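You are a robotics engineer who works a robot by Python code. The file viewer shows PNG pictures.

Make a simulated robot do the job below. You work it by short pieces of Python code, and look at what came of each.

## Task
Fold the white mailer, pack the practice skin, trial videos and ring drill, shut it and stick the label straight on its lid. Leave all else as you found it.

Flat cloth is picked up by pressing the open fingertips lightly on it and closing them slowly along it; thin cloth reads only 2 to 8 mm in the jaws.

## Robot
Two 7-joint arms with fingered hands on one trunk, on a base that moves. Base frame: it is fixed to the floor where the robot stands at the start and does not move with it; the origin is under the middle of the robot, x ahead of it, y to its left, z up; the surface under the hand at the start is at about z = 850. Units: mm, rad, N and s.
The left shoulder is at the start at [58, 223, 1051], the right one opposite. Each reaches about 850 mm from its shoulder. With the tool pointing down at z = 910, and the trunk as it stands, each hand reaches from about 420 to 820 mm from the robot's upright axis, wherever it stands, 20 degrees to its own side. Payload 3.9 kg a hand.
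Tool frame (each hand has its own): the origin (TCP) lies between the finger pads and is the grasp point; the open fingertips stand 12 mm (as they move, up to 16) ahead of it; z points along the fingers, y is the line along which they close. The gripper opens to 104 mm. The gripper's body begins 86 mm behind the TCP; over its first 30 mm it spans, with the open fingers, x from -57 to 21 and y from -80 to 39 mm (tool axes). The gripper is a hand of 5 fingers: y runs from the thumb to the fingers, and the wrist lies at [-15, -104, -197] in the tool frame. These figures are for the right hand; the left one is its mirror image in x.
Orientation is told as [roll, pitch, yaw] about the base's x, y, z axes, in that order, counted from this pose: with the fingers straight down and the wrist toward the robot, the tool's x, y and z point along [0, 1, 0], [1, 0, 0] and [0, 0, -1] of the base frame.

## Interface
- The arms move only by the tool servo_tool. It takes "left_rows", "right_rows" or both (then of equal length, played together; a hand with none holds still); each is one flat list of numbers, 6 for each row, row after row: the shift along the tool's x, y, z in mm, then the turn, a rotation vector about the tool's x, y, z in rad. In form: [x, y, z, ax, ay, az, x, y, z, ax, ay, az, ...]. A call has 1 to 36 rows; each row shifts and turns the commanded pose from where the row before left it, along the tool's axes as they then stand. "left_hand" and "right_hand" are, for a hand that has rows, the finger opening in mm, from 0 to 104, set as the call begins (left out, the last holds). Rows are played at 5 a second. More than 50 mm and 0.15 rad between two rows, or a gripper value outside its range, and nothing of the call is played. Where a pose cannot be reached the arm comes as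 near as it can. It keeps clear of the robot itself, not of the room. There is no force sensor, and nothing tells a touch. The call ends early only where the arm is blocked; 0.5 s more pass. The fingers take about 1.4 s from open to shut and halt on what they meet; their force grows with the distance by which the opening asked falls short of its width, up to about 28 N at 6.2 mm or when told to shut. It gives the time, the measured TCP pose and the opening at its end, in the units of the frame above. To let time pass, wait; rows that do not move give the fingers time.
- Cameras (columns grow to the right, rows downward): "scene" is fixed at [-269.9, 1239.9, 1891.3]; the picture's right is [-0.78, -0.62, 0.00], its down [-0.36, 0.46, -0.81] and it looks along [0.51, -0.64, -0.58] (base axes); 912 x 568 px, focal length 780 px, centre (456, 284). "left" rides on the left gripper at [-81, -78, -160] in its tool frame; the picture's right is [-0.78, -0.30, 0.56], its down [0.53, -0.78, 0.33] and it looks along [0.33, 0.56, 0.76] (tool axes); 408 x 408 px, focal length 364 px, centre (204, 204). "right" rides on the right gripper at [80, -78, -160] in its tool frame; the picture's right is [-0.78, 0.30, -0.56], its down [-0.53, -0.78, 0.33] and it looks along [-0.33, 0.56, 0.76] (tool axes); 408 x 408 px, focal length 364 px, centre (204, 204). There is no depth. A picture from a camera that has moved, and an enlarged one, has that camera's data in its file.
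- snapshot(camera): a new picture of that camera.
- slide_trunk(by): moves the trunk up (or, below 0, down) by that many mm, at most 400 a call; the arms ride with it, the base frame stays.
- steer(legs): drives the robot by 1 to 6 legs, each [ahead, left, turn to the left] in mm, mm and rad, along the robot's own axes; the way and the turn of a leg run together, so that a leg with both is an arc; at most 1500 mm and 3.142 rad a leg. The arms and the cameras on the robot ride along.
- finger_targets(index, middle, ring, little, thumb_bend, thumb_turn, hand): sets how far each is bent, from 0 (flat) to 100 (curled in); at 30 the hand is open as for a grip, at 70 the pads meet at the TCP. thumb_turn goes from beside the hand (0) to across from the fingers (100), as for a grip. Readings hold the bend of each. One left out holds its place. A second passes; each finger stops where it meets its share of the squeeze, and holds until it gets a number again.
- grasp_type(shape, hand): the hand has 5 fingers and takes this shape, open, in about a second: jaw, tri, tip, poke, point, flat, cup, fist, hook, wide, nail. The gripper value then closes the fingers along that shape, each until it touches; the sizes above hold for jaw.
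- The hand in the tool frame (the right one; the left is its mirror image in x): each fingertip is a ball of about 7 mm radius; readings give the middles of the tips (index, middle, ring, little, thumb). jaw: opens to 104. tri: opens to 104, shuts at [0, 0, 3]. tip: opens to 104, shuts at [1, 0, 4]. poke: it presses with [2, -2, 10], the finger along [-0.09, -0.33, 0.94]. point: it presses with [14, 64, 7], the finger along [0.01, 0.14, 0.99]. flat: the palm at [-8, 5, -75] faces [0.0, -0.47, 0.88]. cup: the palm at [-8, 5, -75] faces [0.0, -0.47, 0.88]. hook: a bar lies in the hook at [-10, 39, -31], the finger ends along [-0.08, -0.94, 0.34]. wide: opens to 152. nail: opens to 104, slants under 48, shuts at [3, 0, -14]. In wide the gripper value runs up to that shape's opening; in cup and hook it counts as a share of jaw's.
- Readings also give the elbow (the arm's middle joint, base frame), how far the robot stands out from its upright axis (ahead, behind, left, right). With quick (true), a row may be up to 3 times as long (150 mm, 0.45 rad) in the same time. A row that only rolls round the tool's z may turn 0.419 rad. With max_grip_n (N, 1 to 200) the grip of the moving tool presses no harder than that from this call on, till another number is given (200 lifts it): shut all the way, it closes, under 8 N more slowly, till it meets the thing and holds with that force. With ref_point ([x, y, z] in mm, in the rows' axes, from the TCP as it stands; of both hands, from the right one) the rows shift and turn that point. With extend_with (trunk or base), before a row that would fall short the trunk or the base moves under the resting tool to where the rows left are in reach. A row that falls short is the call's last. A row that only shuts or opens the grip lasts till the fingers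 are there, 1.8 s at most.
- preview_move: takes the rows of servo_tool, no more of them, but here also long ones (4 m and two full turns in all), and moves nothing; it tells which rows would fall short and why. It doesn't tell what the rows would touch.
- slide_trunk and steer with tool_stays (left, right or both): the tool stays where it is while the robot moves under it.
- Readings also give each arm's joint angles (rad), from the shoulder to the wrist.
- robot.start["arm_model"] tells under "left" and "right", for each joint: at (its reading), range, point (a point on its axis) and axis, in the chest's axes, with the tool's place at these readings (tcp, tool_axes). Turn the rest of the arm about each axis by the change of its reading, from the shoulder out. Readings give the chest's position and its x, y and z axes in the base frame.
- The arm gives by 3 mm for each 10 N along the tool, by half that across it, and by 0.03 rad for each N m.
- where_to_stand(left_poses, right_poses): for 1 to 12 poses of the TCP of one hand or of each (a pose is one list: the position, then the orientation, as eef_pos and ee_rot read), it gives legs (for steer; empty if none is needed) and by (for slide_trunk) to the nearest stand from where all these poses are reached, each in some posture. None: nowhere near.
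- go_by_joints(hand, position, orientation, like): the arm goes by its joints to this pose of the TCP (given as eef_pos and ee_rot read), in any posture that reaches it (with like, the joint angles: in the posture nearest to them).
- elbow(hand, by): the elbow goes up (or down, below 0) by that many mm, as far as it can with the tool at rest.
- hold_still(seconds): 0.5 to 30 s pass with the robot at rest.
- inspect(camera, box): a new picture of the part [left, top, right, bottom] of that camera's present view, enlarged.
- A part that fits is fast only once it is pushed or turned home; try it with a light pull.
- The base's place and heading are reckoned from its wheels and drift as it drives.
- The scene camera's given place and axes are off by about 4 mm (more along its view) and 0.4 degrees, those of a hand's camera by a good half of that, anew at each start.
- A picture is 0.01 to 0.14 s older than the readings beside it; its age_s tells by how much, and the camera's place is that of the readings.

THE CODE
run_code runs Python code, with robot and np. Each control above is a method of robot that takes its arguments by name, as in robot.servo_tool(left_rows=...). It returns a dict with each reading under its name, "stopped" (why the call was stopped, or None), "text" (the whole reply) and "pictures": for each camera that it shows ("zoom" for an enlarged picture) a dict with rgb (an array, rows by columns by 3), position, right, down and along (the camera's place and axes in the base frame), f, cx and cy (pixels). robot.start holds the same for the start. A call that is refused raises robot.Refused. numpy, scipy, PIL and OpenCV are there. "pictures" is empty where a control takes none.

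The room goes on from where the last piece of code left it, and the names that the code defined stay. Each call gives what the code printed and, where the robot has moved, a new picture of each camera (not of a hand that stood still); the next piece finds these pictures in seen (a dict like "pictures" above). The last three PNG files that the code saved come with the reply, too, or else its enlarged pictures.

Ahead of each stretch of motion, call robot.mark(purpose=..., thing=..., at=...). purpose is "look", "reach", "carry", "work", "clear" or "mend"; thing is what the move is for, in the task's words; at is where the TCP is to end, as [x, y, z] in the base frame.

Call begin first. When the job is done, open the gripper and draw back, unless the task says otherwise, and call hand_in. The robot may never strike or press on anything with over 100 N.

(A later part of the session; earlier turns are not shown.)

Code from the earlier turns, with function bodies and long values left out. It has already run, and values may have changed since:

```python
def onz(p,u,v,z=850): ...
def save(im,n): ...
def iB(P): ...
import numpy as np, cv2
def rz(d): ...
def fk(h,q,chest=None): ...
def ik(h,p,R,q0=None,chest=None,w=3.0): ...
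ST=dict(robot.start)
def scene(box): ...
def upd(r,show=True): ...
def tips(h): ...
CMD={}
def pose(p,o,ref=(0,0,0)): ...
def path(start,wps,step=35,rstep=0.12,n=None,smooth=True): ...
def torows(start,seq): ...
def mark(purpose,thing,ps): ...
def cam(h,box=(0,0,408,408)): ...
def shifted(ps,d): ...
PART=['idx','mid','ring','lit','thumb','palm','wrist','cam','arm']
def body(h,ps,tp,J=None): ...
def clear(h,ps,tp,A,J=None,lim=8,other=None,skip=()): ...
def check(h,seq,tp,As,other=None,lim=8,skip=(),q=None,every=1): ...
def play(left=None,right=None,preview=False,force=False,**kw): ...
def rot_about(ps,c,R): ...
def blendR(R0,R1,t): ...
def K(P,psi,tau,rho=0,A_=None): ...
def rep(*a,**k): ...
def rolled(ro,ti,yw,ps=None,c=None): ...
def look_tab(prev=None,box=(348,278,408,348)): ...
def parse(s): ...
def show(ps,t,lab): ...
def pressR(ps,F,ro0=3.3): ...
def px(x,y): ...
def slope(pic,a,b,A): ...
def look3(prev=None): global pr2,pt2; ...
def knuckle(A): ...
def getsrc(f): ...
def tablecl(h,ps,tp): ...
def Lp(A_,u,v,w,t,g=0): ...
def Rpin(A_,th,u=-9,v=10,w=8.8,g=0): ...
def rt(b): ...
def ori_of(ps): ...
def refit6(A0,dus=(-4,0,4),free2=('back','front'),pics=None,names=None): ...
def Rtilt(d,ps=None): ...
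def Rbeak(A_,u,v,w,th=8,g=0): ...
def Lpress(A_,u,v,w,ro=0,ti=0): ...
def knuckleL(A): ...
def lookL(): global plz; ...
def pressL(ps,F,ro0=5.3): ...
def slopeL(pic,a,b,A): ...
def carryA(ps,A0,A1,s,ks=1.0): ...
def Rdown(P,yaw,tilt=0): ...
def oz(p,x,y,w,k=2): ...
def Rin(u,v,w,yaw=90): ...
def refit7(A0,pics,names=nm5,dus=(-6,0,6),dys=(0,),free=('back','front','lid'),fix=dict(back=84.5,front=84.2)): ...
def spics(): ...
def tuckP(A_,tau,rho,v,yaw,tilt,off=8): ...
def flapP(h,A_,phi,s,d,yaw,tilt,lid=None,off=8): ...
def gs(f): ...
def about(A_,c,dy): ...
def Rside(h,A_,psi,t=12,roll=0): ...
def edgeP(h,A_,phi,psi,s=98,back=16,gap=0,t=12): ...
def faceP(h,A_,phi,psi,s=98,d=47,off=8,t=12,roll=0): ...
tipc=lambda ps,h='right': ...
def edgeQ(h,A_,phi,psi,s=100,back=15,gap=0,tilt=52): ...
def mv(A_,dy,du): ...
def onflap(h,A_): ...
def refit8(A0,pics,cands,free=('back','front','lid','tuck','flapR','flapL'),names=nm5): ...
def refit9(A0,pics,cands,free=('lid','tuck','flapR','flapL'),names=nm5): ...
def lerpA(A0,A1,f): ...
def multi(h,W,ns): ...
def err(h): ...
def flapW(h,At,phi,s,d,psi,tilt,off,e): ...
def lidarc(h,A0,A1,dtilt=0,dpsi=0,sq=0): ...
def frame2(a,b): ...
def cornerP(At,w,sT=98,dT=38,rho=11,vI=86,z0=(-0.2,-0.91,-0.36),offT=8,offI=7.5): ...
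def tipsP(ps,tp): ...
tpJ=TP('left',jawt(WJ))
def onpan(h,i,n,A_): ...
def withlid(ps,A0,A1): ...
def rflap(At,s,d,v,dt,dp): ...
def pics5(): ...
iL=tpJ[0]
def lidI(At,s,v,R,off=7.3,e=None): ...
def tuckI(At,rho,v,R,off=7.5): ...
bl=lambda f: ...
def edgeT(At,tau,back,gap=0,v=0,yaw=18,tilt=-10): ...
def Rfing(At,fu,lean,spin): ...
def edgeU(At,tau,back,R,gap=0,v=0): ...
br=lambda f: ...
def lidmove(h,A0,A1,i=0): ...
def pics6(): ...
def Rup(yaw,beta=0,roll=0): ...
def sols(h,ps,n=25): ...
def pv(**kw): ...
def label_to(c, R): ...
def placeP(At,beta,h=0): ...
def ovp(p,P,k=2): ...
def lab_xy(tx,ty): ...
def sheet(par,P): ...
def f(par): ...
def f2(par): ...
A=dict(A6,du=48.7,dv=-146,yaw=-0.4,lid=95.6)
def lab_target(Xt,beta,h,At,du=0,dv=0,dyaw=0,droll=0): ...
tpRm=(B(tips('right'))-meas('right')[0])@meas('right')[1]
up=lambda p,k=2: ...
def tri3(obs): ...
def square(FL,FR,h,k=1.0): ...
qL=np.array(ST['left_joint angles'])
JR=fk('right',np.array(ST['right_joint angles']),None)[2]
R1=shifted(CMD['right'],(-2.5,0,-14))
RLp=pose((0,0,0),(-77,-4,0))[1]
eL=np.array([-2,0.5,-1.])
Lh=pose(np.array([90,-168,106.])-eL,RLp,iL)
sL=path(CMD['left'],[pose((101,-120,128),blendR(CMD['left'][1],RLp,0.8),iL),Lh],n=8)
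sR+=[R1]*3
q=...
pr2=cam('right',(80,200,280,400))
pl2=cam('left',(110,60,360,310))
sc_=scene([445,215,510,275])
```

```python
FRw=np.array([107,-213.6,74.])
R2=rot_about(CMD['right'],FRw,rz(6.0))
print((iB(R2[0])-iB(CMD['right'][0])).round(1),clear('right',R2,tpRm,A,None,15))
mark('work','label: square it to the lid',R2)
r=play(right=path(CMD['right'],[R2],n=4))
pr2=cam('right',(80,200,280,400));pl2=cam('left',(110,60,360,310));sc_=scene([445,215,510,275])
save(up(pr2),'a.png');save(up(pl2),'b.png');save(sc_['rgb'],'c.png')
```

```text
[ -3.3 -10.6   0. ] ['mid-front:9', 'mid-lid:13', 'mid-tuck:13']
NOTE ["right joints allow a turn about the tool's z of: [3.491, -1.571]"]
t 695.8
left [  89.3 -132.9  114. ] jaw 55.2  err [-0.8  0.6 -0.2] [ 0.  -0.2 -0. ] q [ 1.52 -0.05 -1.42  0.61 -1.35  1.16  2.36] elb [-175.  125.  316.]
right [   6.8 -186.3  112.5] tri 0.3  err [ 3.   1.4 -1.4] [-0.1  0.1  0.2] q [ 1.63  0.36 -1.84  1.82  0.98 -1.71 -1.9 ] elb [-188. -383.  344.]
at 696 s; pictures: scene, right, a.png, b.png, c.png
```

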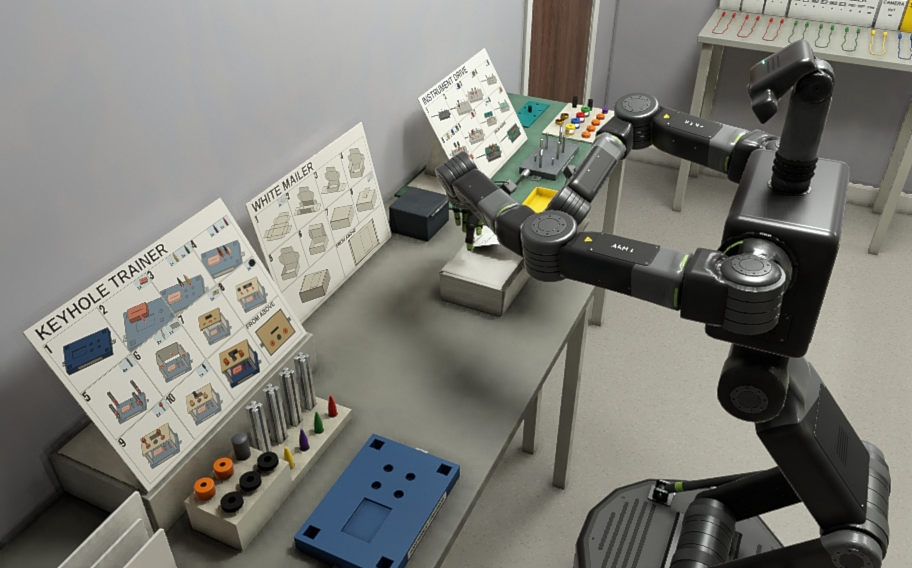

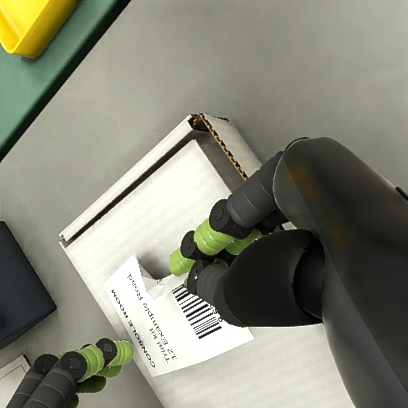

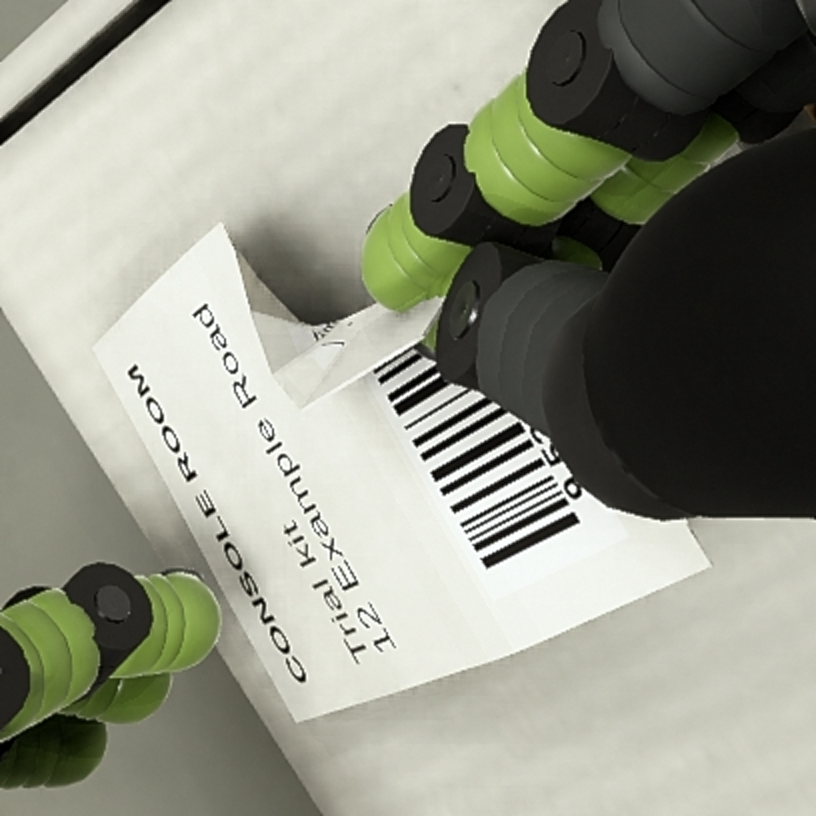

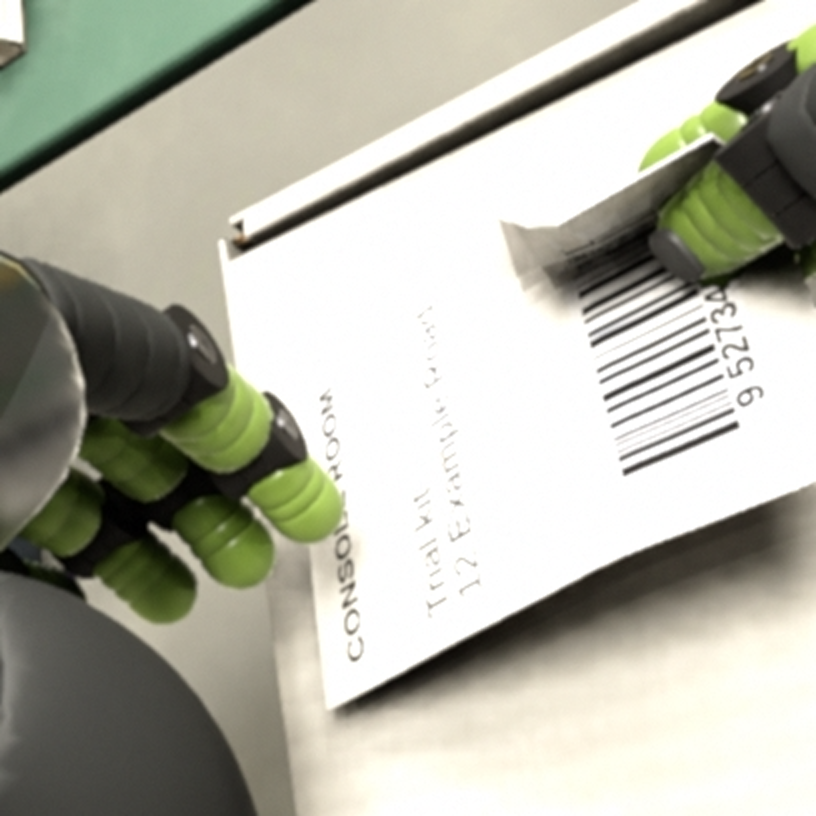

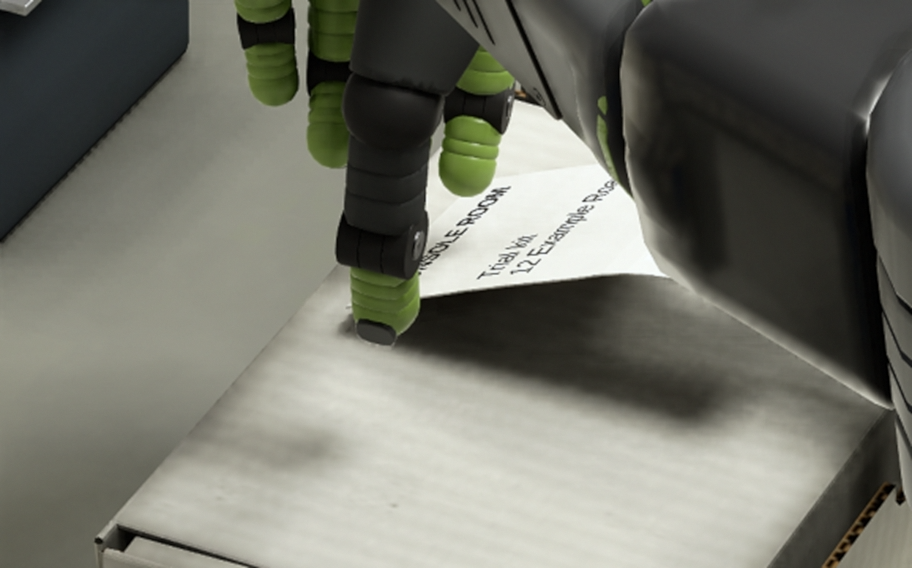

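```python
print('FL',tri3([(pr2,(297/2,722/2)),(pl2,(329/2,710/2))]),tri3([(pr2,(297/2,722/2)),(pl2,(329/2,710/2)),(sc_,(345,308))]))
print('M',tri3([(pr2,(140/2,366/2)),(pl2,(331/2,390/2))]),'C',tri3([(pr2,(297/2,681/2)),(pl2,(355/2,662/2))]))
print('bar TL',tri3([(pr2,(486/2,570/2)),(pl2,(625/2,475/2))]),'bar BL',tri3([(pr2,(579/2,523/2)),(pl2,(738/2,427/2))]))
print('d',tri3([(pr2,(207/2,304/2)),(pl2,(431/2,305/2))]),'1',tri3([(pr2,(394/2,645/2)),(pl2,(479/2,592/2))]))
for w in (74,77): print(w,'FR',iB(onz(pr2,93/2,349/2,850+w)).round(1),'FL',iB(onz(pr2,297/2,722/2,850+w)).round(1))
print('lid back edge',[iB(onz(pr2,x/2,y/2,850+73.5)).round(1) for x,y in((0,306),(325,815))])
print(tips('right').round(1));save(pr2['rgb'],'a.png')
```

```text
FL (array([ 110. , -139.2,   79. ]), [[3.5, -0.2], [-2.8, -1.4]]) (array([ 111.7, -139.1,   77.7]), [[2.3, -0.6], [-4.7, 0.2], [4.6, 3.0]])
M (array([  97.9, -206.7,   76.7]), [[2.9, -0.2], [-2.1, -1.0]]) C (array([ 101.1, -146.1,   82.2]), [[4.5, -0.3], [-3.6, -1.8]])
bar TL (array([  35.3, -153.3,  107.5]), [[3.9, 0.1], [-3.3, -1.5]]) bar BL (array([  17. , -153.4,  109.5]), [[3.2, 0.2], [-2.8, -1.2]])
d (array([  66.4, -207.7,   89.3]), [[3.0, -0.2], [-2.1, -1.0]]) 1 (array([  67.8, -147. ,   94.9]), [[3.5, -0.1], [-2.9, -1.4]])
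74 FR [ 109.  -215.1   74. ] FL [ 116.6 -138.3   74. ]
77 FR [ 106.  -214.9   77. ] FL [ 113.5 -139.1   77. ]
lid back edge [array([ 123.4, -232.5,   73.5]), array([ 123.8, -121.1,   73.5])]
[[  10.5 -193.9  115.1]
 [   9.9 -181.   103.5]
 [ -53.6 -156.1  129.1]
 [ -59.1 -143.6  126.4]
 [   8.7 -185.8  112.3]]
at 696 s; pictures: a.png
```

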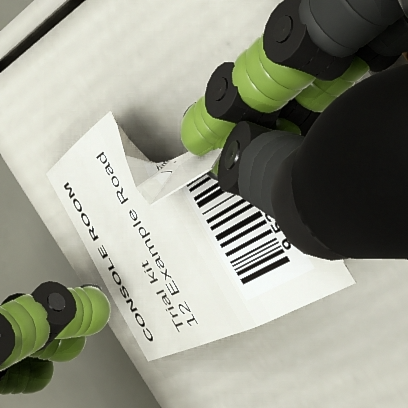

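```python
d=np.array([87.5,-176,79.2])-tips('left')[0]
L1=shifted(CMD['left'],(d[0],d[1],-11));L2=shifted(CMD['left'],d)
R3=shifted(CMD['right'],(4.2,0,0))
mark('work','label: press its far end onto the lid',L2)
r=play(left=multi('left',[L1,L2],(2,5))+[L2],right=[CMD['right']]*3+path(CMD['right'],[R3],n=4)+[R3])
print(tips('left').round(1))
pr2=cam('right',(80,200,280,400));pl2=cam('left',(130,20,408,298));sc_=scene([445,215,510,275])
save(up(pr2),'a.png');save(up(pl2),'b.png');save(sc_['rgb'],'c.png')
```

```text
NOTE ["left joints allow a turn about the tool's z of: [0.0, -0.349]", "right joints allow a turn about the tool's z of: [3.491, -1.571]"]
t 697.7
left [  85.8 -141.    87.6] jaw 55.2  err [0.4 0.7 2.1] [-0.4 -0.1 -0.2] q [ 1.48 -0.06 -1.43  0.6  -1.36  1.11  2.35] elb [-176.  123.  304.]
right [  11.4 -185.8  112.7] tri 0.3  err [ 3.3  1.9 -1.2] [-0.1  0.1  0.2] q [ 1.63  0.36 -1.85  1.8   0.98 -1.7  -1.92] elb [-188. -383.  344.]
[[  87.4 -175.2   82. ]
 [ 104.2 -171.3   81.5]
 [ 120.  -168.3   84.5]
 [ 136.2 -168.3   97.9]
 [  77.4 -105.6   87. ]]
at 698 s; pictures: scene, right, left, a.png, b.png, c.png
```

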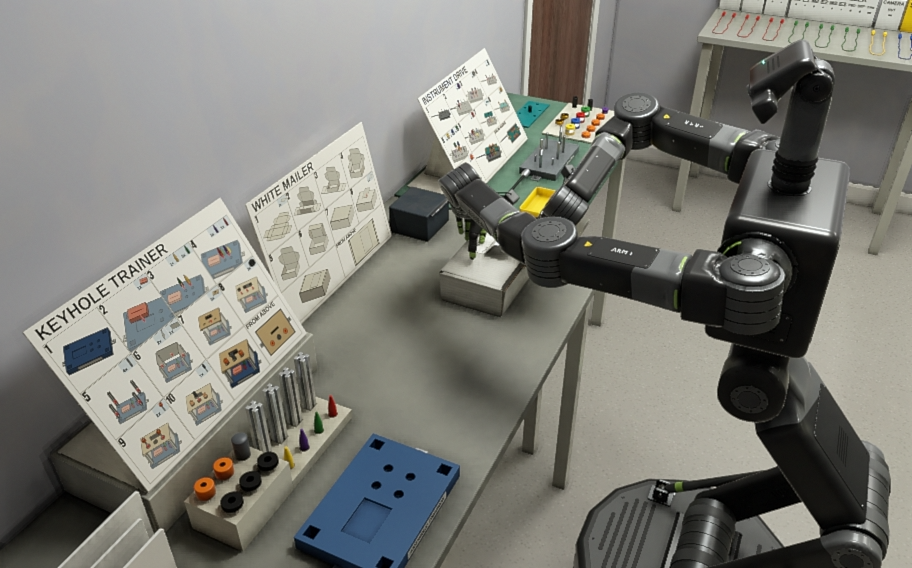

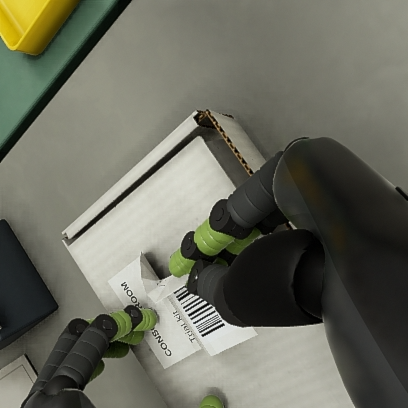

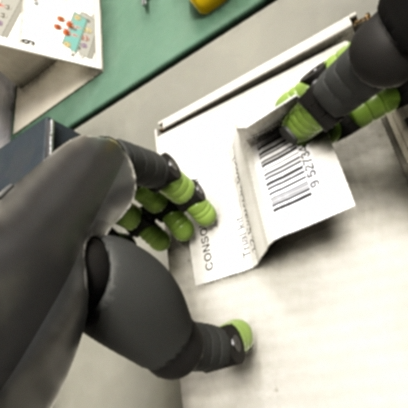

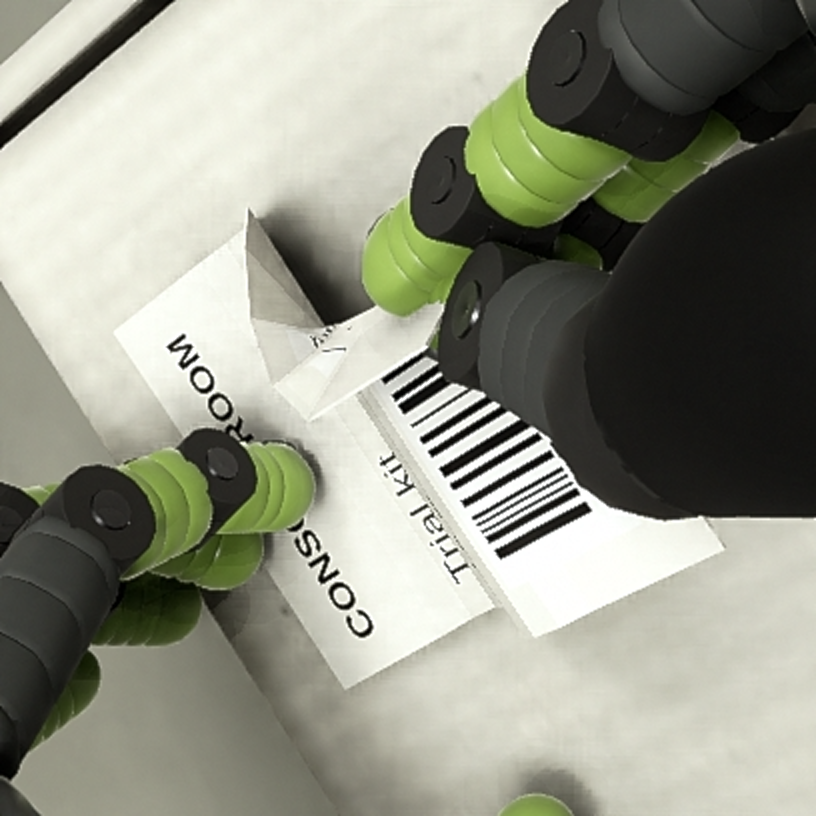

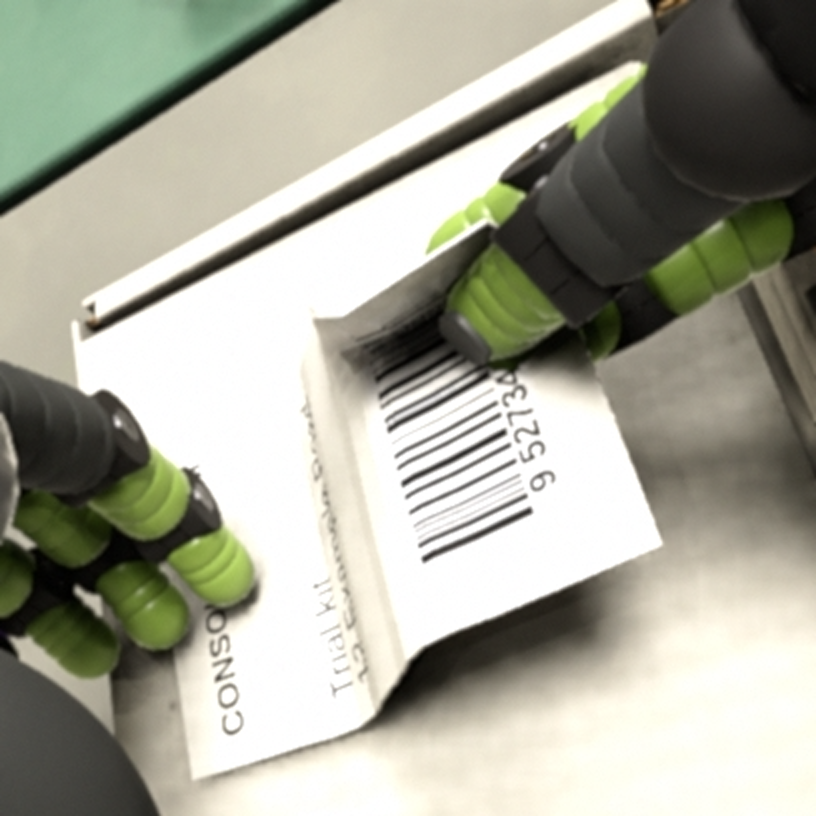

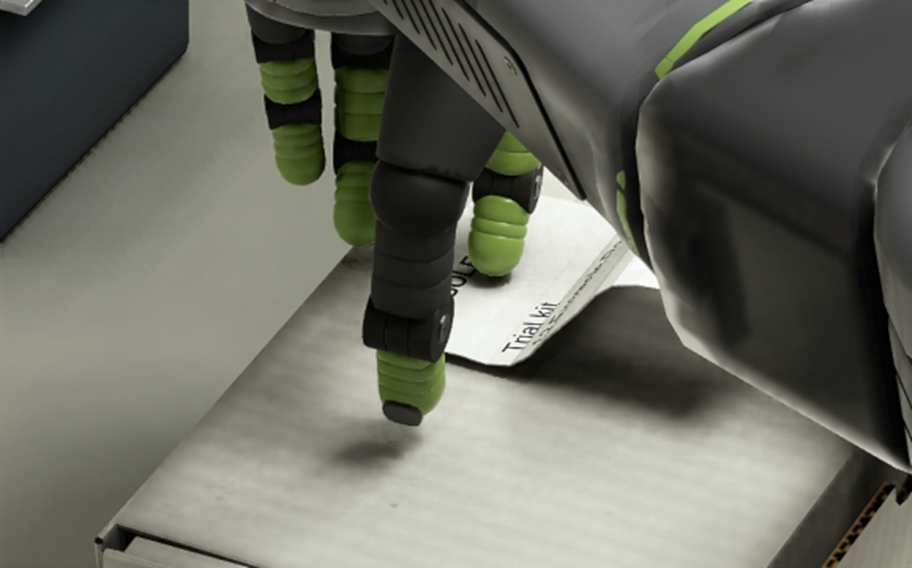

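```python
for w in (73.5,75):
    FLq,FRq=iB(onz(pr2,346/2,689/2,850+w)),iB(onz(pr2,113/2,332/2,850+w));K=iB(onz(pr2,495/2,608/2,850+w))
    print(w,FLq.round(1),FRq.round(1),K.round(1),np.degrees(np.arctan2(-(FLq-FRq)[0],(FLq-FRq)[1])).round(1),np.degrees(np.arctan2((FLq-K)[1],(FLq-K)[0])).round(1))
b=[iB(onz(pr2,x/2,y/2,850+73.5)) for x,y in((0,283),(344,815))];print(np.round(b,1),np.degrees(np.arctan2(-(b[1]-b[0])[0],(b[1]-b[0])[1])))
print(tri3([(pr2,(346/2,689/2)),(pl2,(194/2,779/2))]), tri3([(pr2,(724/2,548/2)),(pl2,(662/2,545/2))]))
save(pr2['rgb'],'a.png')
```

```text
73.5 [ 105.8 -138.7   73.5] [ 106.1 -214.4   73.5] [  68.7 -138.9   73.5] 0.2 0.4
75 [ 104.3 -139.1   75. ] [ 104.6 -214.2   75. ] [  67.5 -139.3   75. ] 0.2 0.4
[[ 123.  -234.7   73.5]
 [ 122.5 -119.2   73.5]] 0.27132588335743163
(array([ 104.3, -139.1,   75.1]), [[-0.0, -0.1], [0.0, 0.1]]) (array([   5.5, -142. ,  109.4]), [[-1.0, -0.1], [1.0, 0.3]])
at 698 s; pictures: a.png
```

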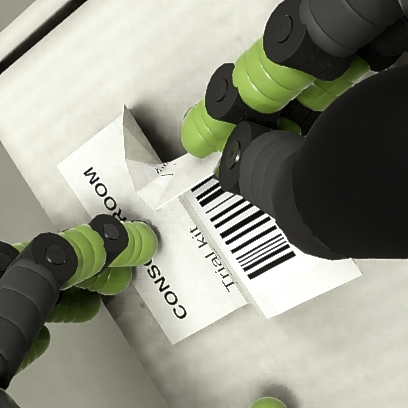

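```python
print(ST['right_bend'])
mark('clear','label',CMD['right'])
r=robot.finger_targets(hand='right',thumb_bend=48);upd(r)
print(ST['right_bend'],tips('right').round(1))
pr2=cam('right',(80,200,280,400));pl2=cam('left',(130,20,408,298));sc_=scene([445,215,510,275])
save(up(pr2),'a.png');save(up(pl2),'b.png')
```

```text
[71.0, 70.0, 100.0, 100.0, 70.0, 100.0]
t 699.0
left [  84.7 -140.7   86.9] jaw 55.4  err [-0.7  0.9  1.4] [-0.4 -0.1  0. ] q [ 1.47 -0.06 -1.43  0.6  -1.36  1.11  2.35] elb [-175.  121.  303.]
right [  12.3 -186.1  114.4] fingers 20.5  err [4.3 1.6 0.5] [0.  0.  0.3] q [ 1.63  0.36 -1.84  1.81  0.98 -1.7  -1.92] elb [-188. -383.  344.]
[71.0, 69.0, 100.0, 100.0, 68.0, 100.0] [[  16.  -193.7  117. ]
 [  14.1 -181.6  103.7]
 [ -48.1 -155.9  131. ]
 [ -54.7 -144.1  128.5]
 [  29.2 -165.7  135.4]]
at 699 s; pictures: scene, right, a.png, b.png
```

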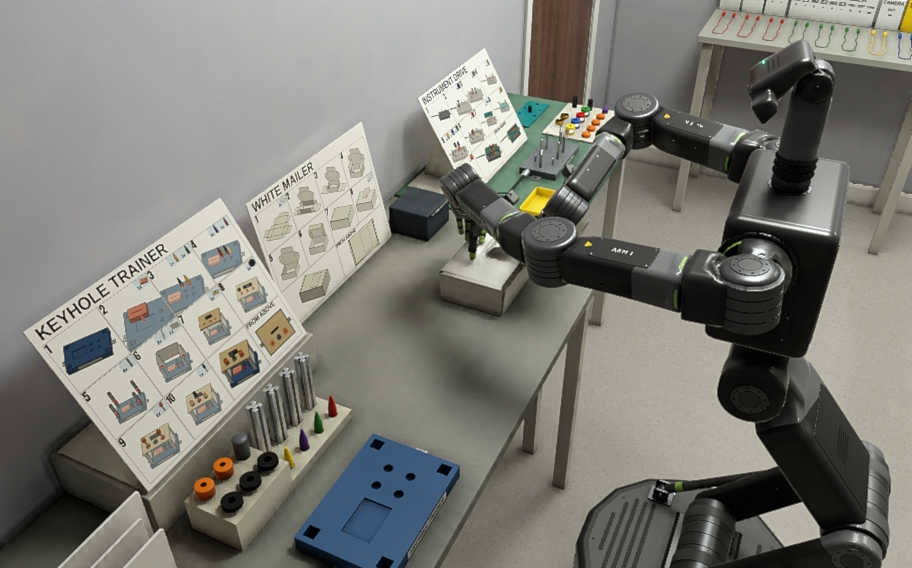

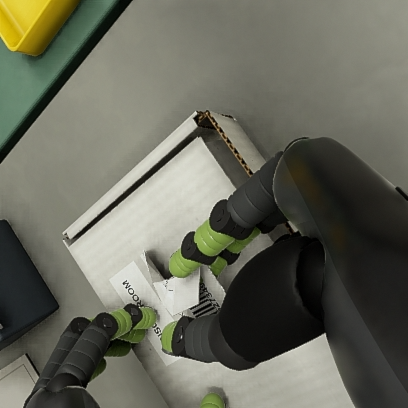

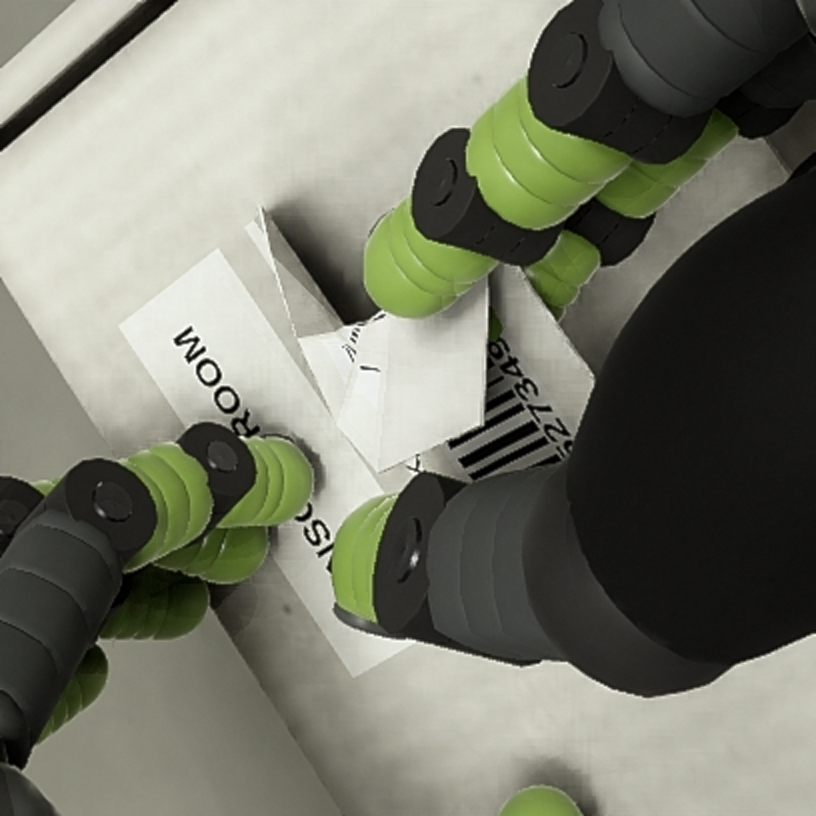

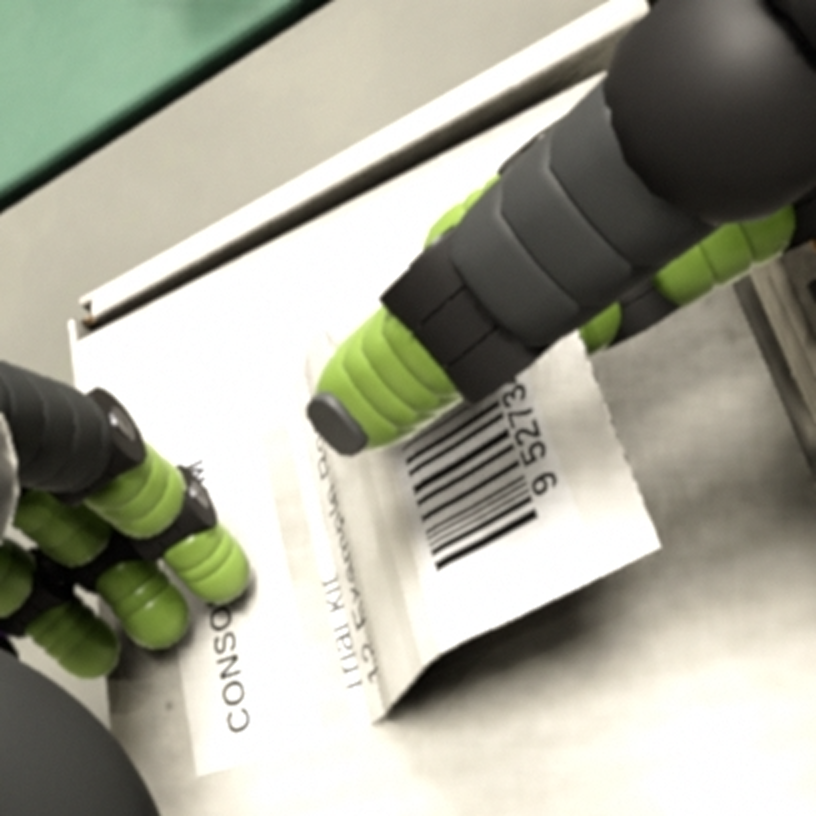

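```python
save(up(cam('right',(125,235,235,345))),'a.png');save(up(cam('left',(215,70,365,220))),'b.png');save(scene([470,205,540,270])['rgb'],'c.png')
```

```text
at 699 s; pictures: a.png, b.png, c.png
```

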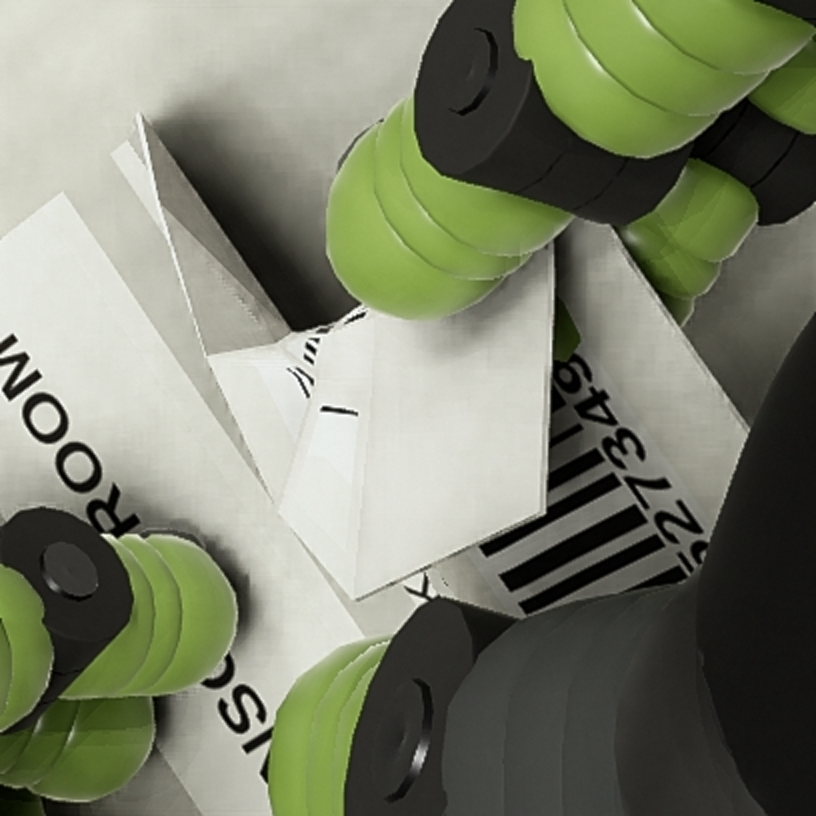

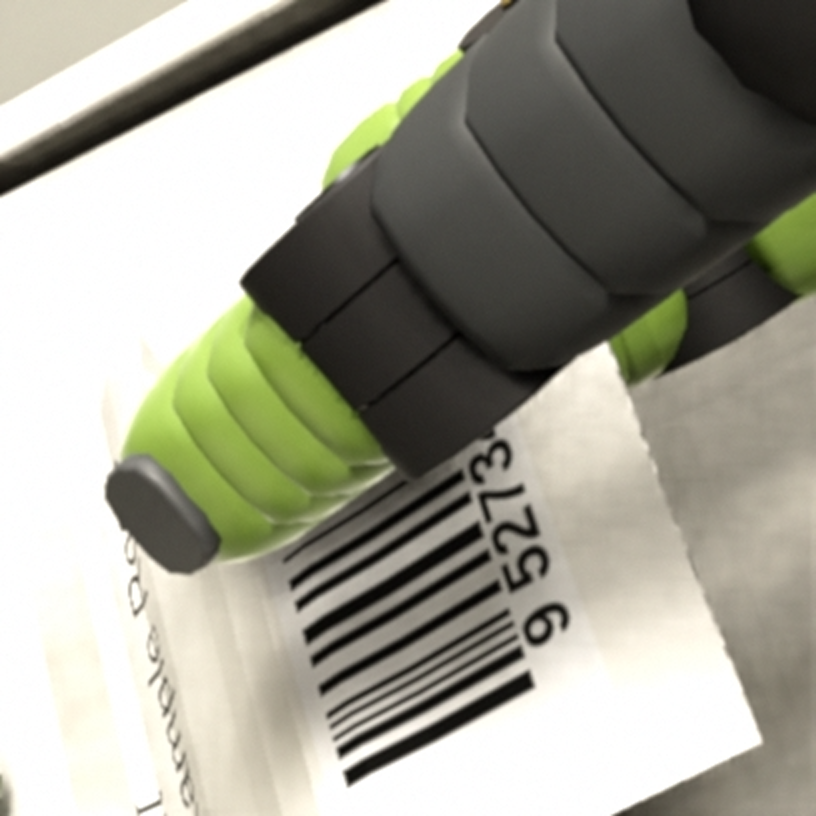

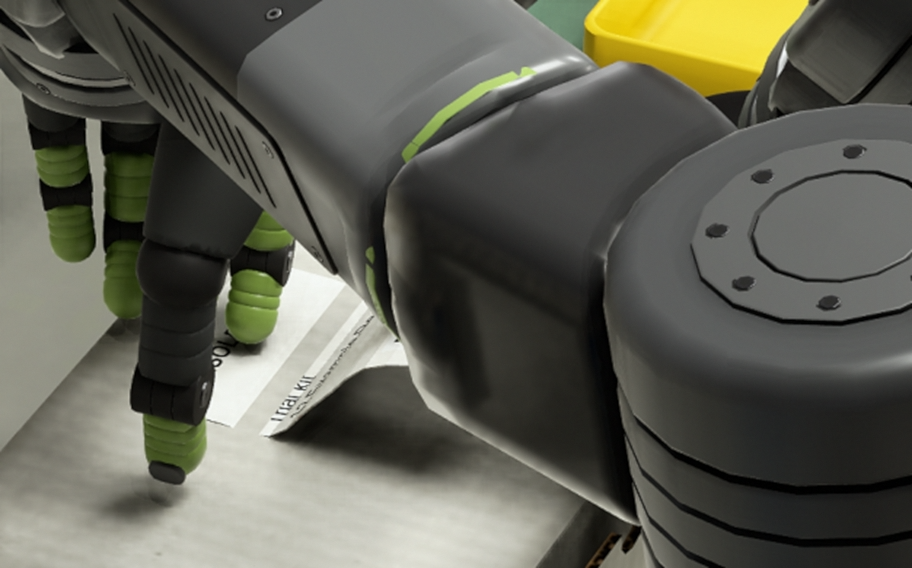

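```python
r=robot.finger_targets(hand='right',index=56);upd(r)
print(ST['right_bend'],tips('right').round(1))
save(up(cam('right',(100,200,280,380))),'a.png');save(up(cam('left',(130,20,408,298))),'b.png')
```

```text
t 700.3
left [  84.6 -140.6   87.1] jaw 55.0  err [-0.7  1.   1.6] [-0.4 -0.1  0. ] q [ 1.47 -0.06 -1.43  0.6  -1.36  1.11  2.35] elb [-175.  121.  303.]
right [  12.1 -186.2  114.4] fingers 32.1  err [4.1 1.5 0.5] [0.  0.  0.3] q [ 1.63  0.36 -1.84  1.81  0.98 -1.7  -1.92] elb [-188. -383.  344.]
[62.0, 69.0, 100.0, 100.0, 57.0, 100.0] [[  13.2 -201.3  106.1]
 [  13.9 -181.8  103.7]
 [ -48.4 -156.1  131. ]
 [ -55.  -144.3  128.5]
 [  27.5 -166.3  133.1]]
at 700 s; pictures: scene, right, a.png, b.png
```

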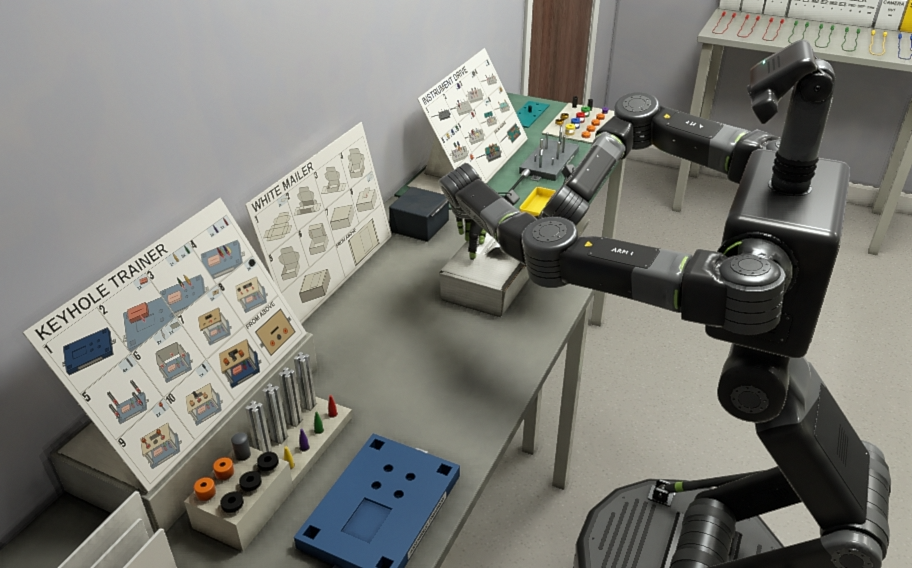

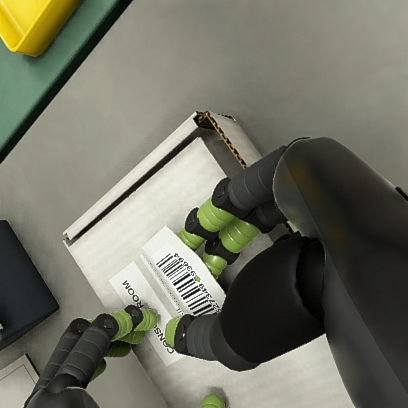

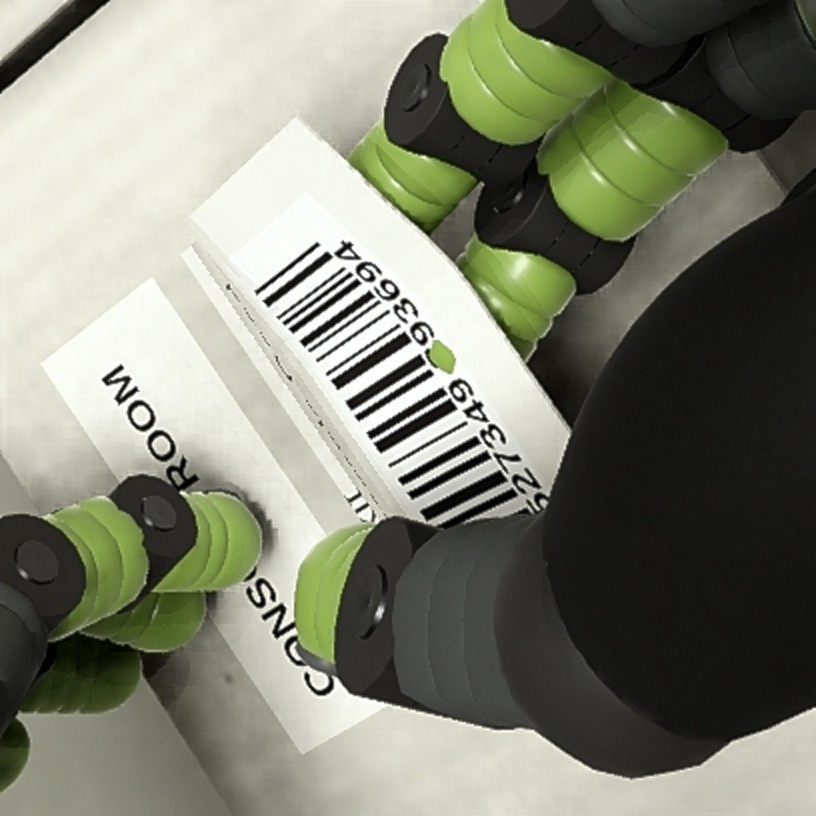

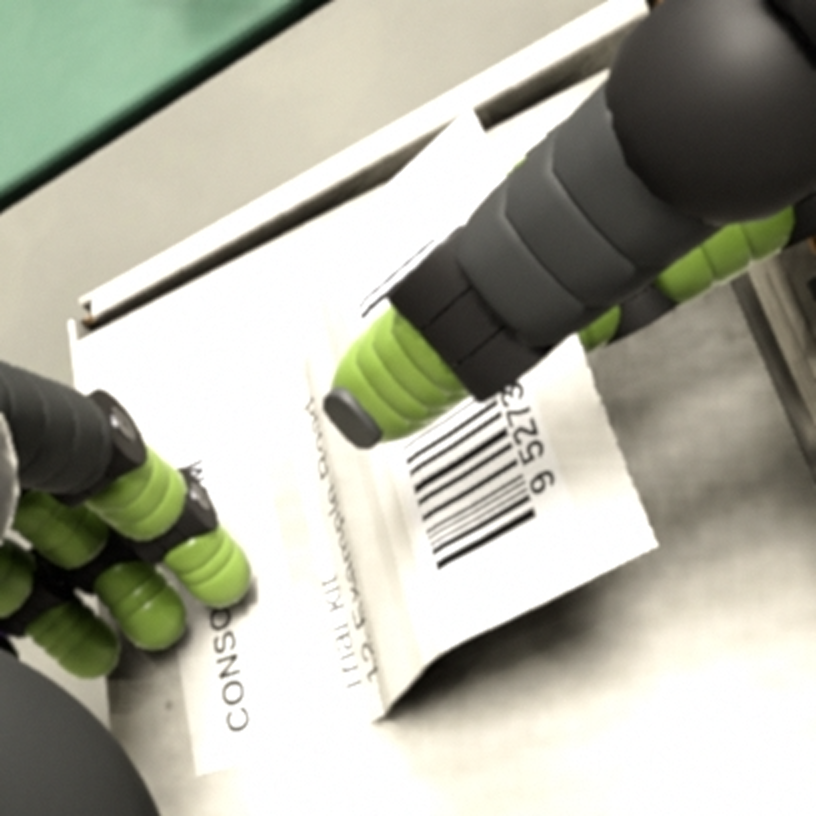

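```python
for f in ['scene','cam','up','save','play','path','pose','shifted','mark','tips','clear','check','multi','rep','upd']:
    try:
        print(getsrc(f)[:1200]); print('---')
    except Exception as e:
        print(f,'ERR',e)
```

```text
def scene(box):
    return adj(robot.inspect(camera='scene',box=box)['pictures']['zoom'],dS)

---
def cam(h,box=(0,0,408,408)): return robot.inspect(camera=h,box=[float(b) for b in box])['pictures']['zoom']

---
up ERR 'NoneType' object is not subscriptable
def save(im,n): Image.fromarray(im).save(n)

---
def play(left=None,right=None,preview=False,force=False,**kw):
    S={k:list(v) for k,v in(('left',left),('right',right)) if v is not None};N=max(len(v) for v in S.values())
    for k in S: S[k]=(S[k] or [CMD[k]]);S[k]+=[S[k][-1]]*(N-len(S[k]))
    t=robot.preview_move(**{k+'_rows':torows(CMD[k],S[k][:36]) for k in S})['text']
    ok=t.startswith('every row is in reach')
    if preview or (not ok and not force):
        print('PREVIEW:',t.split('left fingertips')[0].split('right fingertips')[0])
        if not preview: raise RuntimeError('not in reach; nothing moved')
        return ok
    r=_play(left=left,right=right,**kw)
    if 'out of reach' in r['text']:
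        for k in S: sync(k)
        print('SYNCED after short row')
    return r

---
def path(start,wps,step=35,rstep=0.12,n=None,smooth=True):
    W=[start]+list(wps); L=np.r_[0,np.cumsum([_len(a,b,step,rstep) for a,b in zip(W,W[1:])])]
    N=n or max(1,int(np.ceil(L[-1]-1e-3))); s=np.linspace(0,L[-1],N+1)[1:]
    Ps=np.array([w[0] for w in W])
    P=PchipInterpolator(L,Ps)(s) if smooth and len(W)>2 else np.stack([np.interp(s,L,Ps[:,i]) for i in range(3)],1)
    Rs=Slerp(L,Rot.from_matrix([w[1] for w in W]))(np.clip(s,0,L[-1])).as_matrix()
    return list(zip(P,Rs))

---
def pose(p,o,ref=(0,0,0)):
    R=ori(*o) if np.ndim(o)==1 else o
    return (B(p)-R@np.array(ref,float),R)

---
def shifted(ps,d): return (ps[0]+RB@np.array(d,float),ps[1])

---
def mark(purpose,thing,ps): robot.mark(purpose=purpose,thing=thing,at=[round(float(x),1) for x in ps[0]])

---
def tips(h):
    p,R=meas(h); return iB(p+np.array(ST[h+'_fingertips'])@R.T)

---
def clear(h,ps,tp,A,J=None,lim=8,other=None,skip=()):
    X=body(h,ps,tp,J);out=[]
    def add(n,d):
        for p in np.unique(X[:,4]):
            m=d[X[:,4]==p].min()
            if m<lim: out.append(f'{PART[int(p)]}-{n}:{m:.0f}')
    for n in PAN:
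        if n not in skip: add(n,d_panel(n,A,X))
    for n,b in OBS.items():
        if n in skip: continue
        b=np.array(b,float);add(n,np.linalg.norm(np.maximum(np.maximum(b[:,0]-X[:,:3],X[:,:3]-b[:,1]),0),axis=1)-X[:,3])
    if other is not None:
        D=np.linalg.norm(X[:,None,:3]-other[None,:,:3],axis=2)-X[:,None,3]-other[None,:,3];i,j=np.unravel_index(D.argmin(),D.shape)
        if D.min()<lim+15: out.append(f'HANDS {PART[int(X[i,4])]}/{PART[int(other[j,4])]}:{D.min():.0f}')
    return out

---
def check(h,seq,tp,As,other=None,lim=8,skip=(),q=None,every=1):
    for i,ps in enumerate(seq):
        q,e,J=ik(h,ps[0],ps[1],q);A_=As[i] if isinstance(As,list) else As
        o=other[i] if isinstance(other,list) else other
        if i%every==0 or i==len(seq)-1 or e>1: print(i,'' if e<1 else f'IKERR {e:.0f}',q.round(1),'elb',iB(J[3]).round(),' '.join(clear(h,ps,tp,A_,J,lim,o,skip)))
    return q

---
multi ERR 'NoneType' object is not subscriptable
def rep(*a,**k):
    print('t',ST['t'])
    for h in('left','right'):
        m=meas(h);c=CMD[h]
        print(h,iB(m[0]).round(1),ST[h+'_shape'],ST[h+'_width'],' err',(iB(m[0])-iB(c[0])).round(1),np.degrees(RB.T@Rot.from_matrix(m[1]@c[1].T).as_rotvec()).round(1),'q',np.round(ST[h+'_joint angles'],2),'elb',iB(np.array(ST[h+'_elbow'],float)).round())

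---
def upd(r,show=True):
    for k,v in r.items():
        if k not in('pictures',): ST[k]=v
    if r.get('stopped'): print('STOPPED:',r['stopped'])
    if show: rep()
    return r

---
at 700 s; pictures: none, as the robot has not moved
```

```python
rep()
print(tips('left').round(1)); print(tips('right').round(1))
z=scene([425,215,545,325]); save(z['rgb'],'a.png')
l=cam('left'); r=cam('right')
save(l['rgb'],'b.png'); save(r['rgb'],'c.png')
print(A)
import inspect as _i
print(up, multi)
```

```text
t 700.3
left [  84.6 -140.6   87.1] jaw 55.0  err [-0.7  1.   1.6] [-0.4 -0.1  0. ] q [ 1.47 -0.06 -1.43  0.6  -1.36  1.11  2.35] elb [-175.  121.  303.]
right [  12.1 -186.2  114.4] fingers 32.1  err [4.1 1.5 0.5] [0.  0.  0.3] q [ 1.63  0.36 -1.84  1.81  0.98 -1.7  -1.92] elb [-188. -383.  344.]
[[  86.2 -175.7   82.8]
 [ 103.3 -171.5   80.7]
 [ 119.  -167.8   83.9]
 [ 135.1 -167.7   97.3]
 [  76.1 -105.3   86.5]]
[[  13.2 -201.3  106.1]
 [  13.9 -181.8  103.7]
 [ -48.4 -156.1  131. ]
 [ -55.  -144.3  128.5]
 [  27.5 -166.3  133.1]]
{'du': 48.7, 'dv': -146, 'yaw': -0.4, 'dw': 1, 'front': np.float64(84.15612720128753), 'back': np.float64(84.4432060040897), 'lid': 95.6, 'flapL': 88, 'pitch': 0, 'earBL': 90, 'earBR': 90, 'flapR': 88, 'roll': 0, 'earFR': 90, 'sideR': 90, 'ridgeR': 85, 'innerR': 95, 'earFL': 90, 'sideL': 90, 'ridgeL': 88, 'innerL': 92, 'tuck': 85}
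<function <lambda> at 0x7fa1993db600> <function multi at 0x7fa1995658a0>
at 700 s; pictures: a.png, b.png, c.png
```

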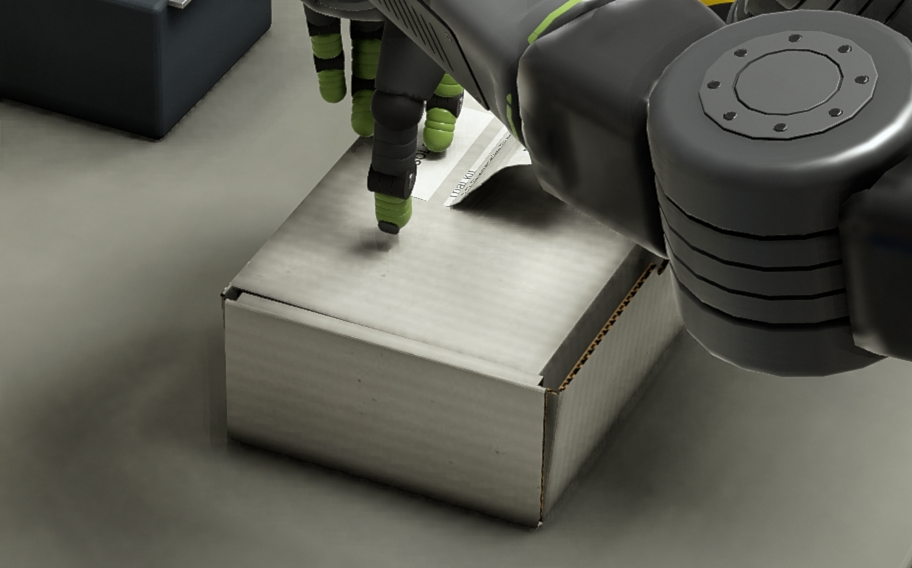

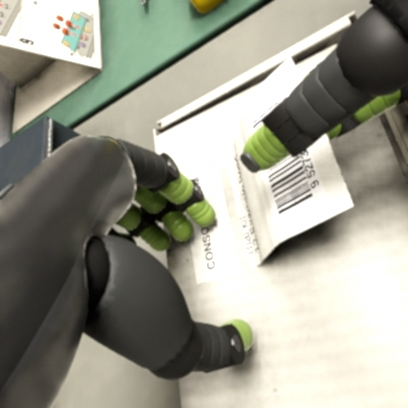

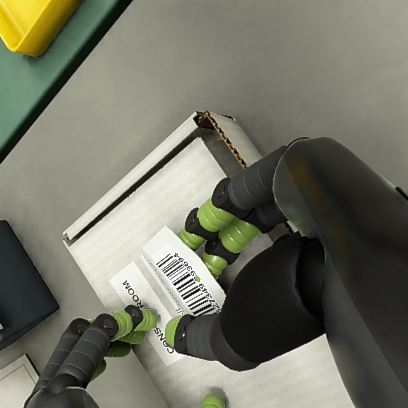

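```python
l=cam('left',(170,40,390,300)); r=cam('right',(90,200,270,380))
save(l['rgb'],'b.png'); save(r['rgb'],'c.png')
print(l['rgb'].shape,r['rgb'].shape)
print(iB(l['position']),iB(r['position']))
```

```text
(408, 408, 3) (408, 408, 3)
[ -9.28168132 -92.83197397 252.3       ] [ -91.93285976 -194.91391509  279.3       ]
at 700 s; pictures: b.png, c.png
```

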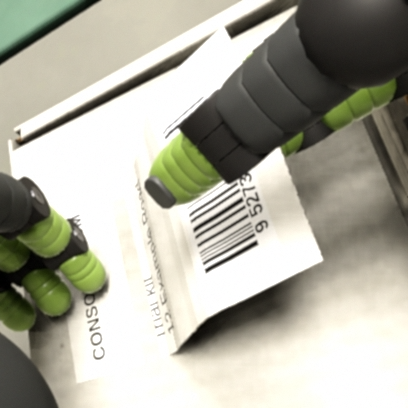

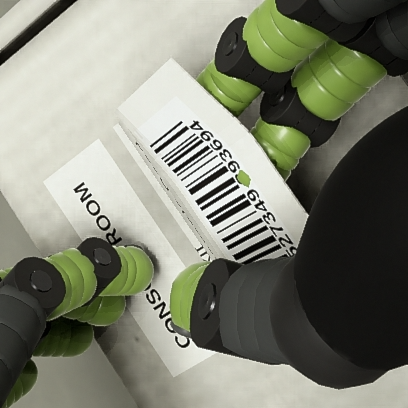

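```python
p0=CMD['right']
pe=shifted(p0,(-42,-4,2))
seq=path(p0,[pe],n=4)
print(play(right=seq,preview=True))
tp=np.array(ST['right_fingertips'])
try:
    check('right',seq,tp,A,lim=14)
except Exception as e: print('chk',e)
```

```text
PREVIEW: every row is in reach

True
0  [ 1.8  0.3 -2.   1.8  1.1 -1.6 -1.8] elb [-184. -372.  386.] mid-front:11 mid-lid:13 mid-tuck:13
1  [ 1.8  0.3 -2.   1.9  1.1 -1.6 -1.8] elb [-185. -371.  395.] mid-front:12
2  [ 1.8  0.3 -2.1  1.9  1.1 -1.6 -1.7] elb [-186. -370.  400.] mid-front:13
3  [ 1.8  0.3 -2.1  2.   1.1 -1.6 -1.7] elb [-186. -370.  404.]
at 700 s; pictures: scene
```

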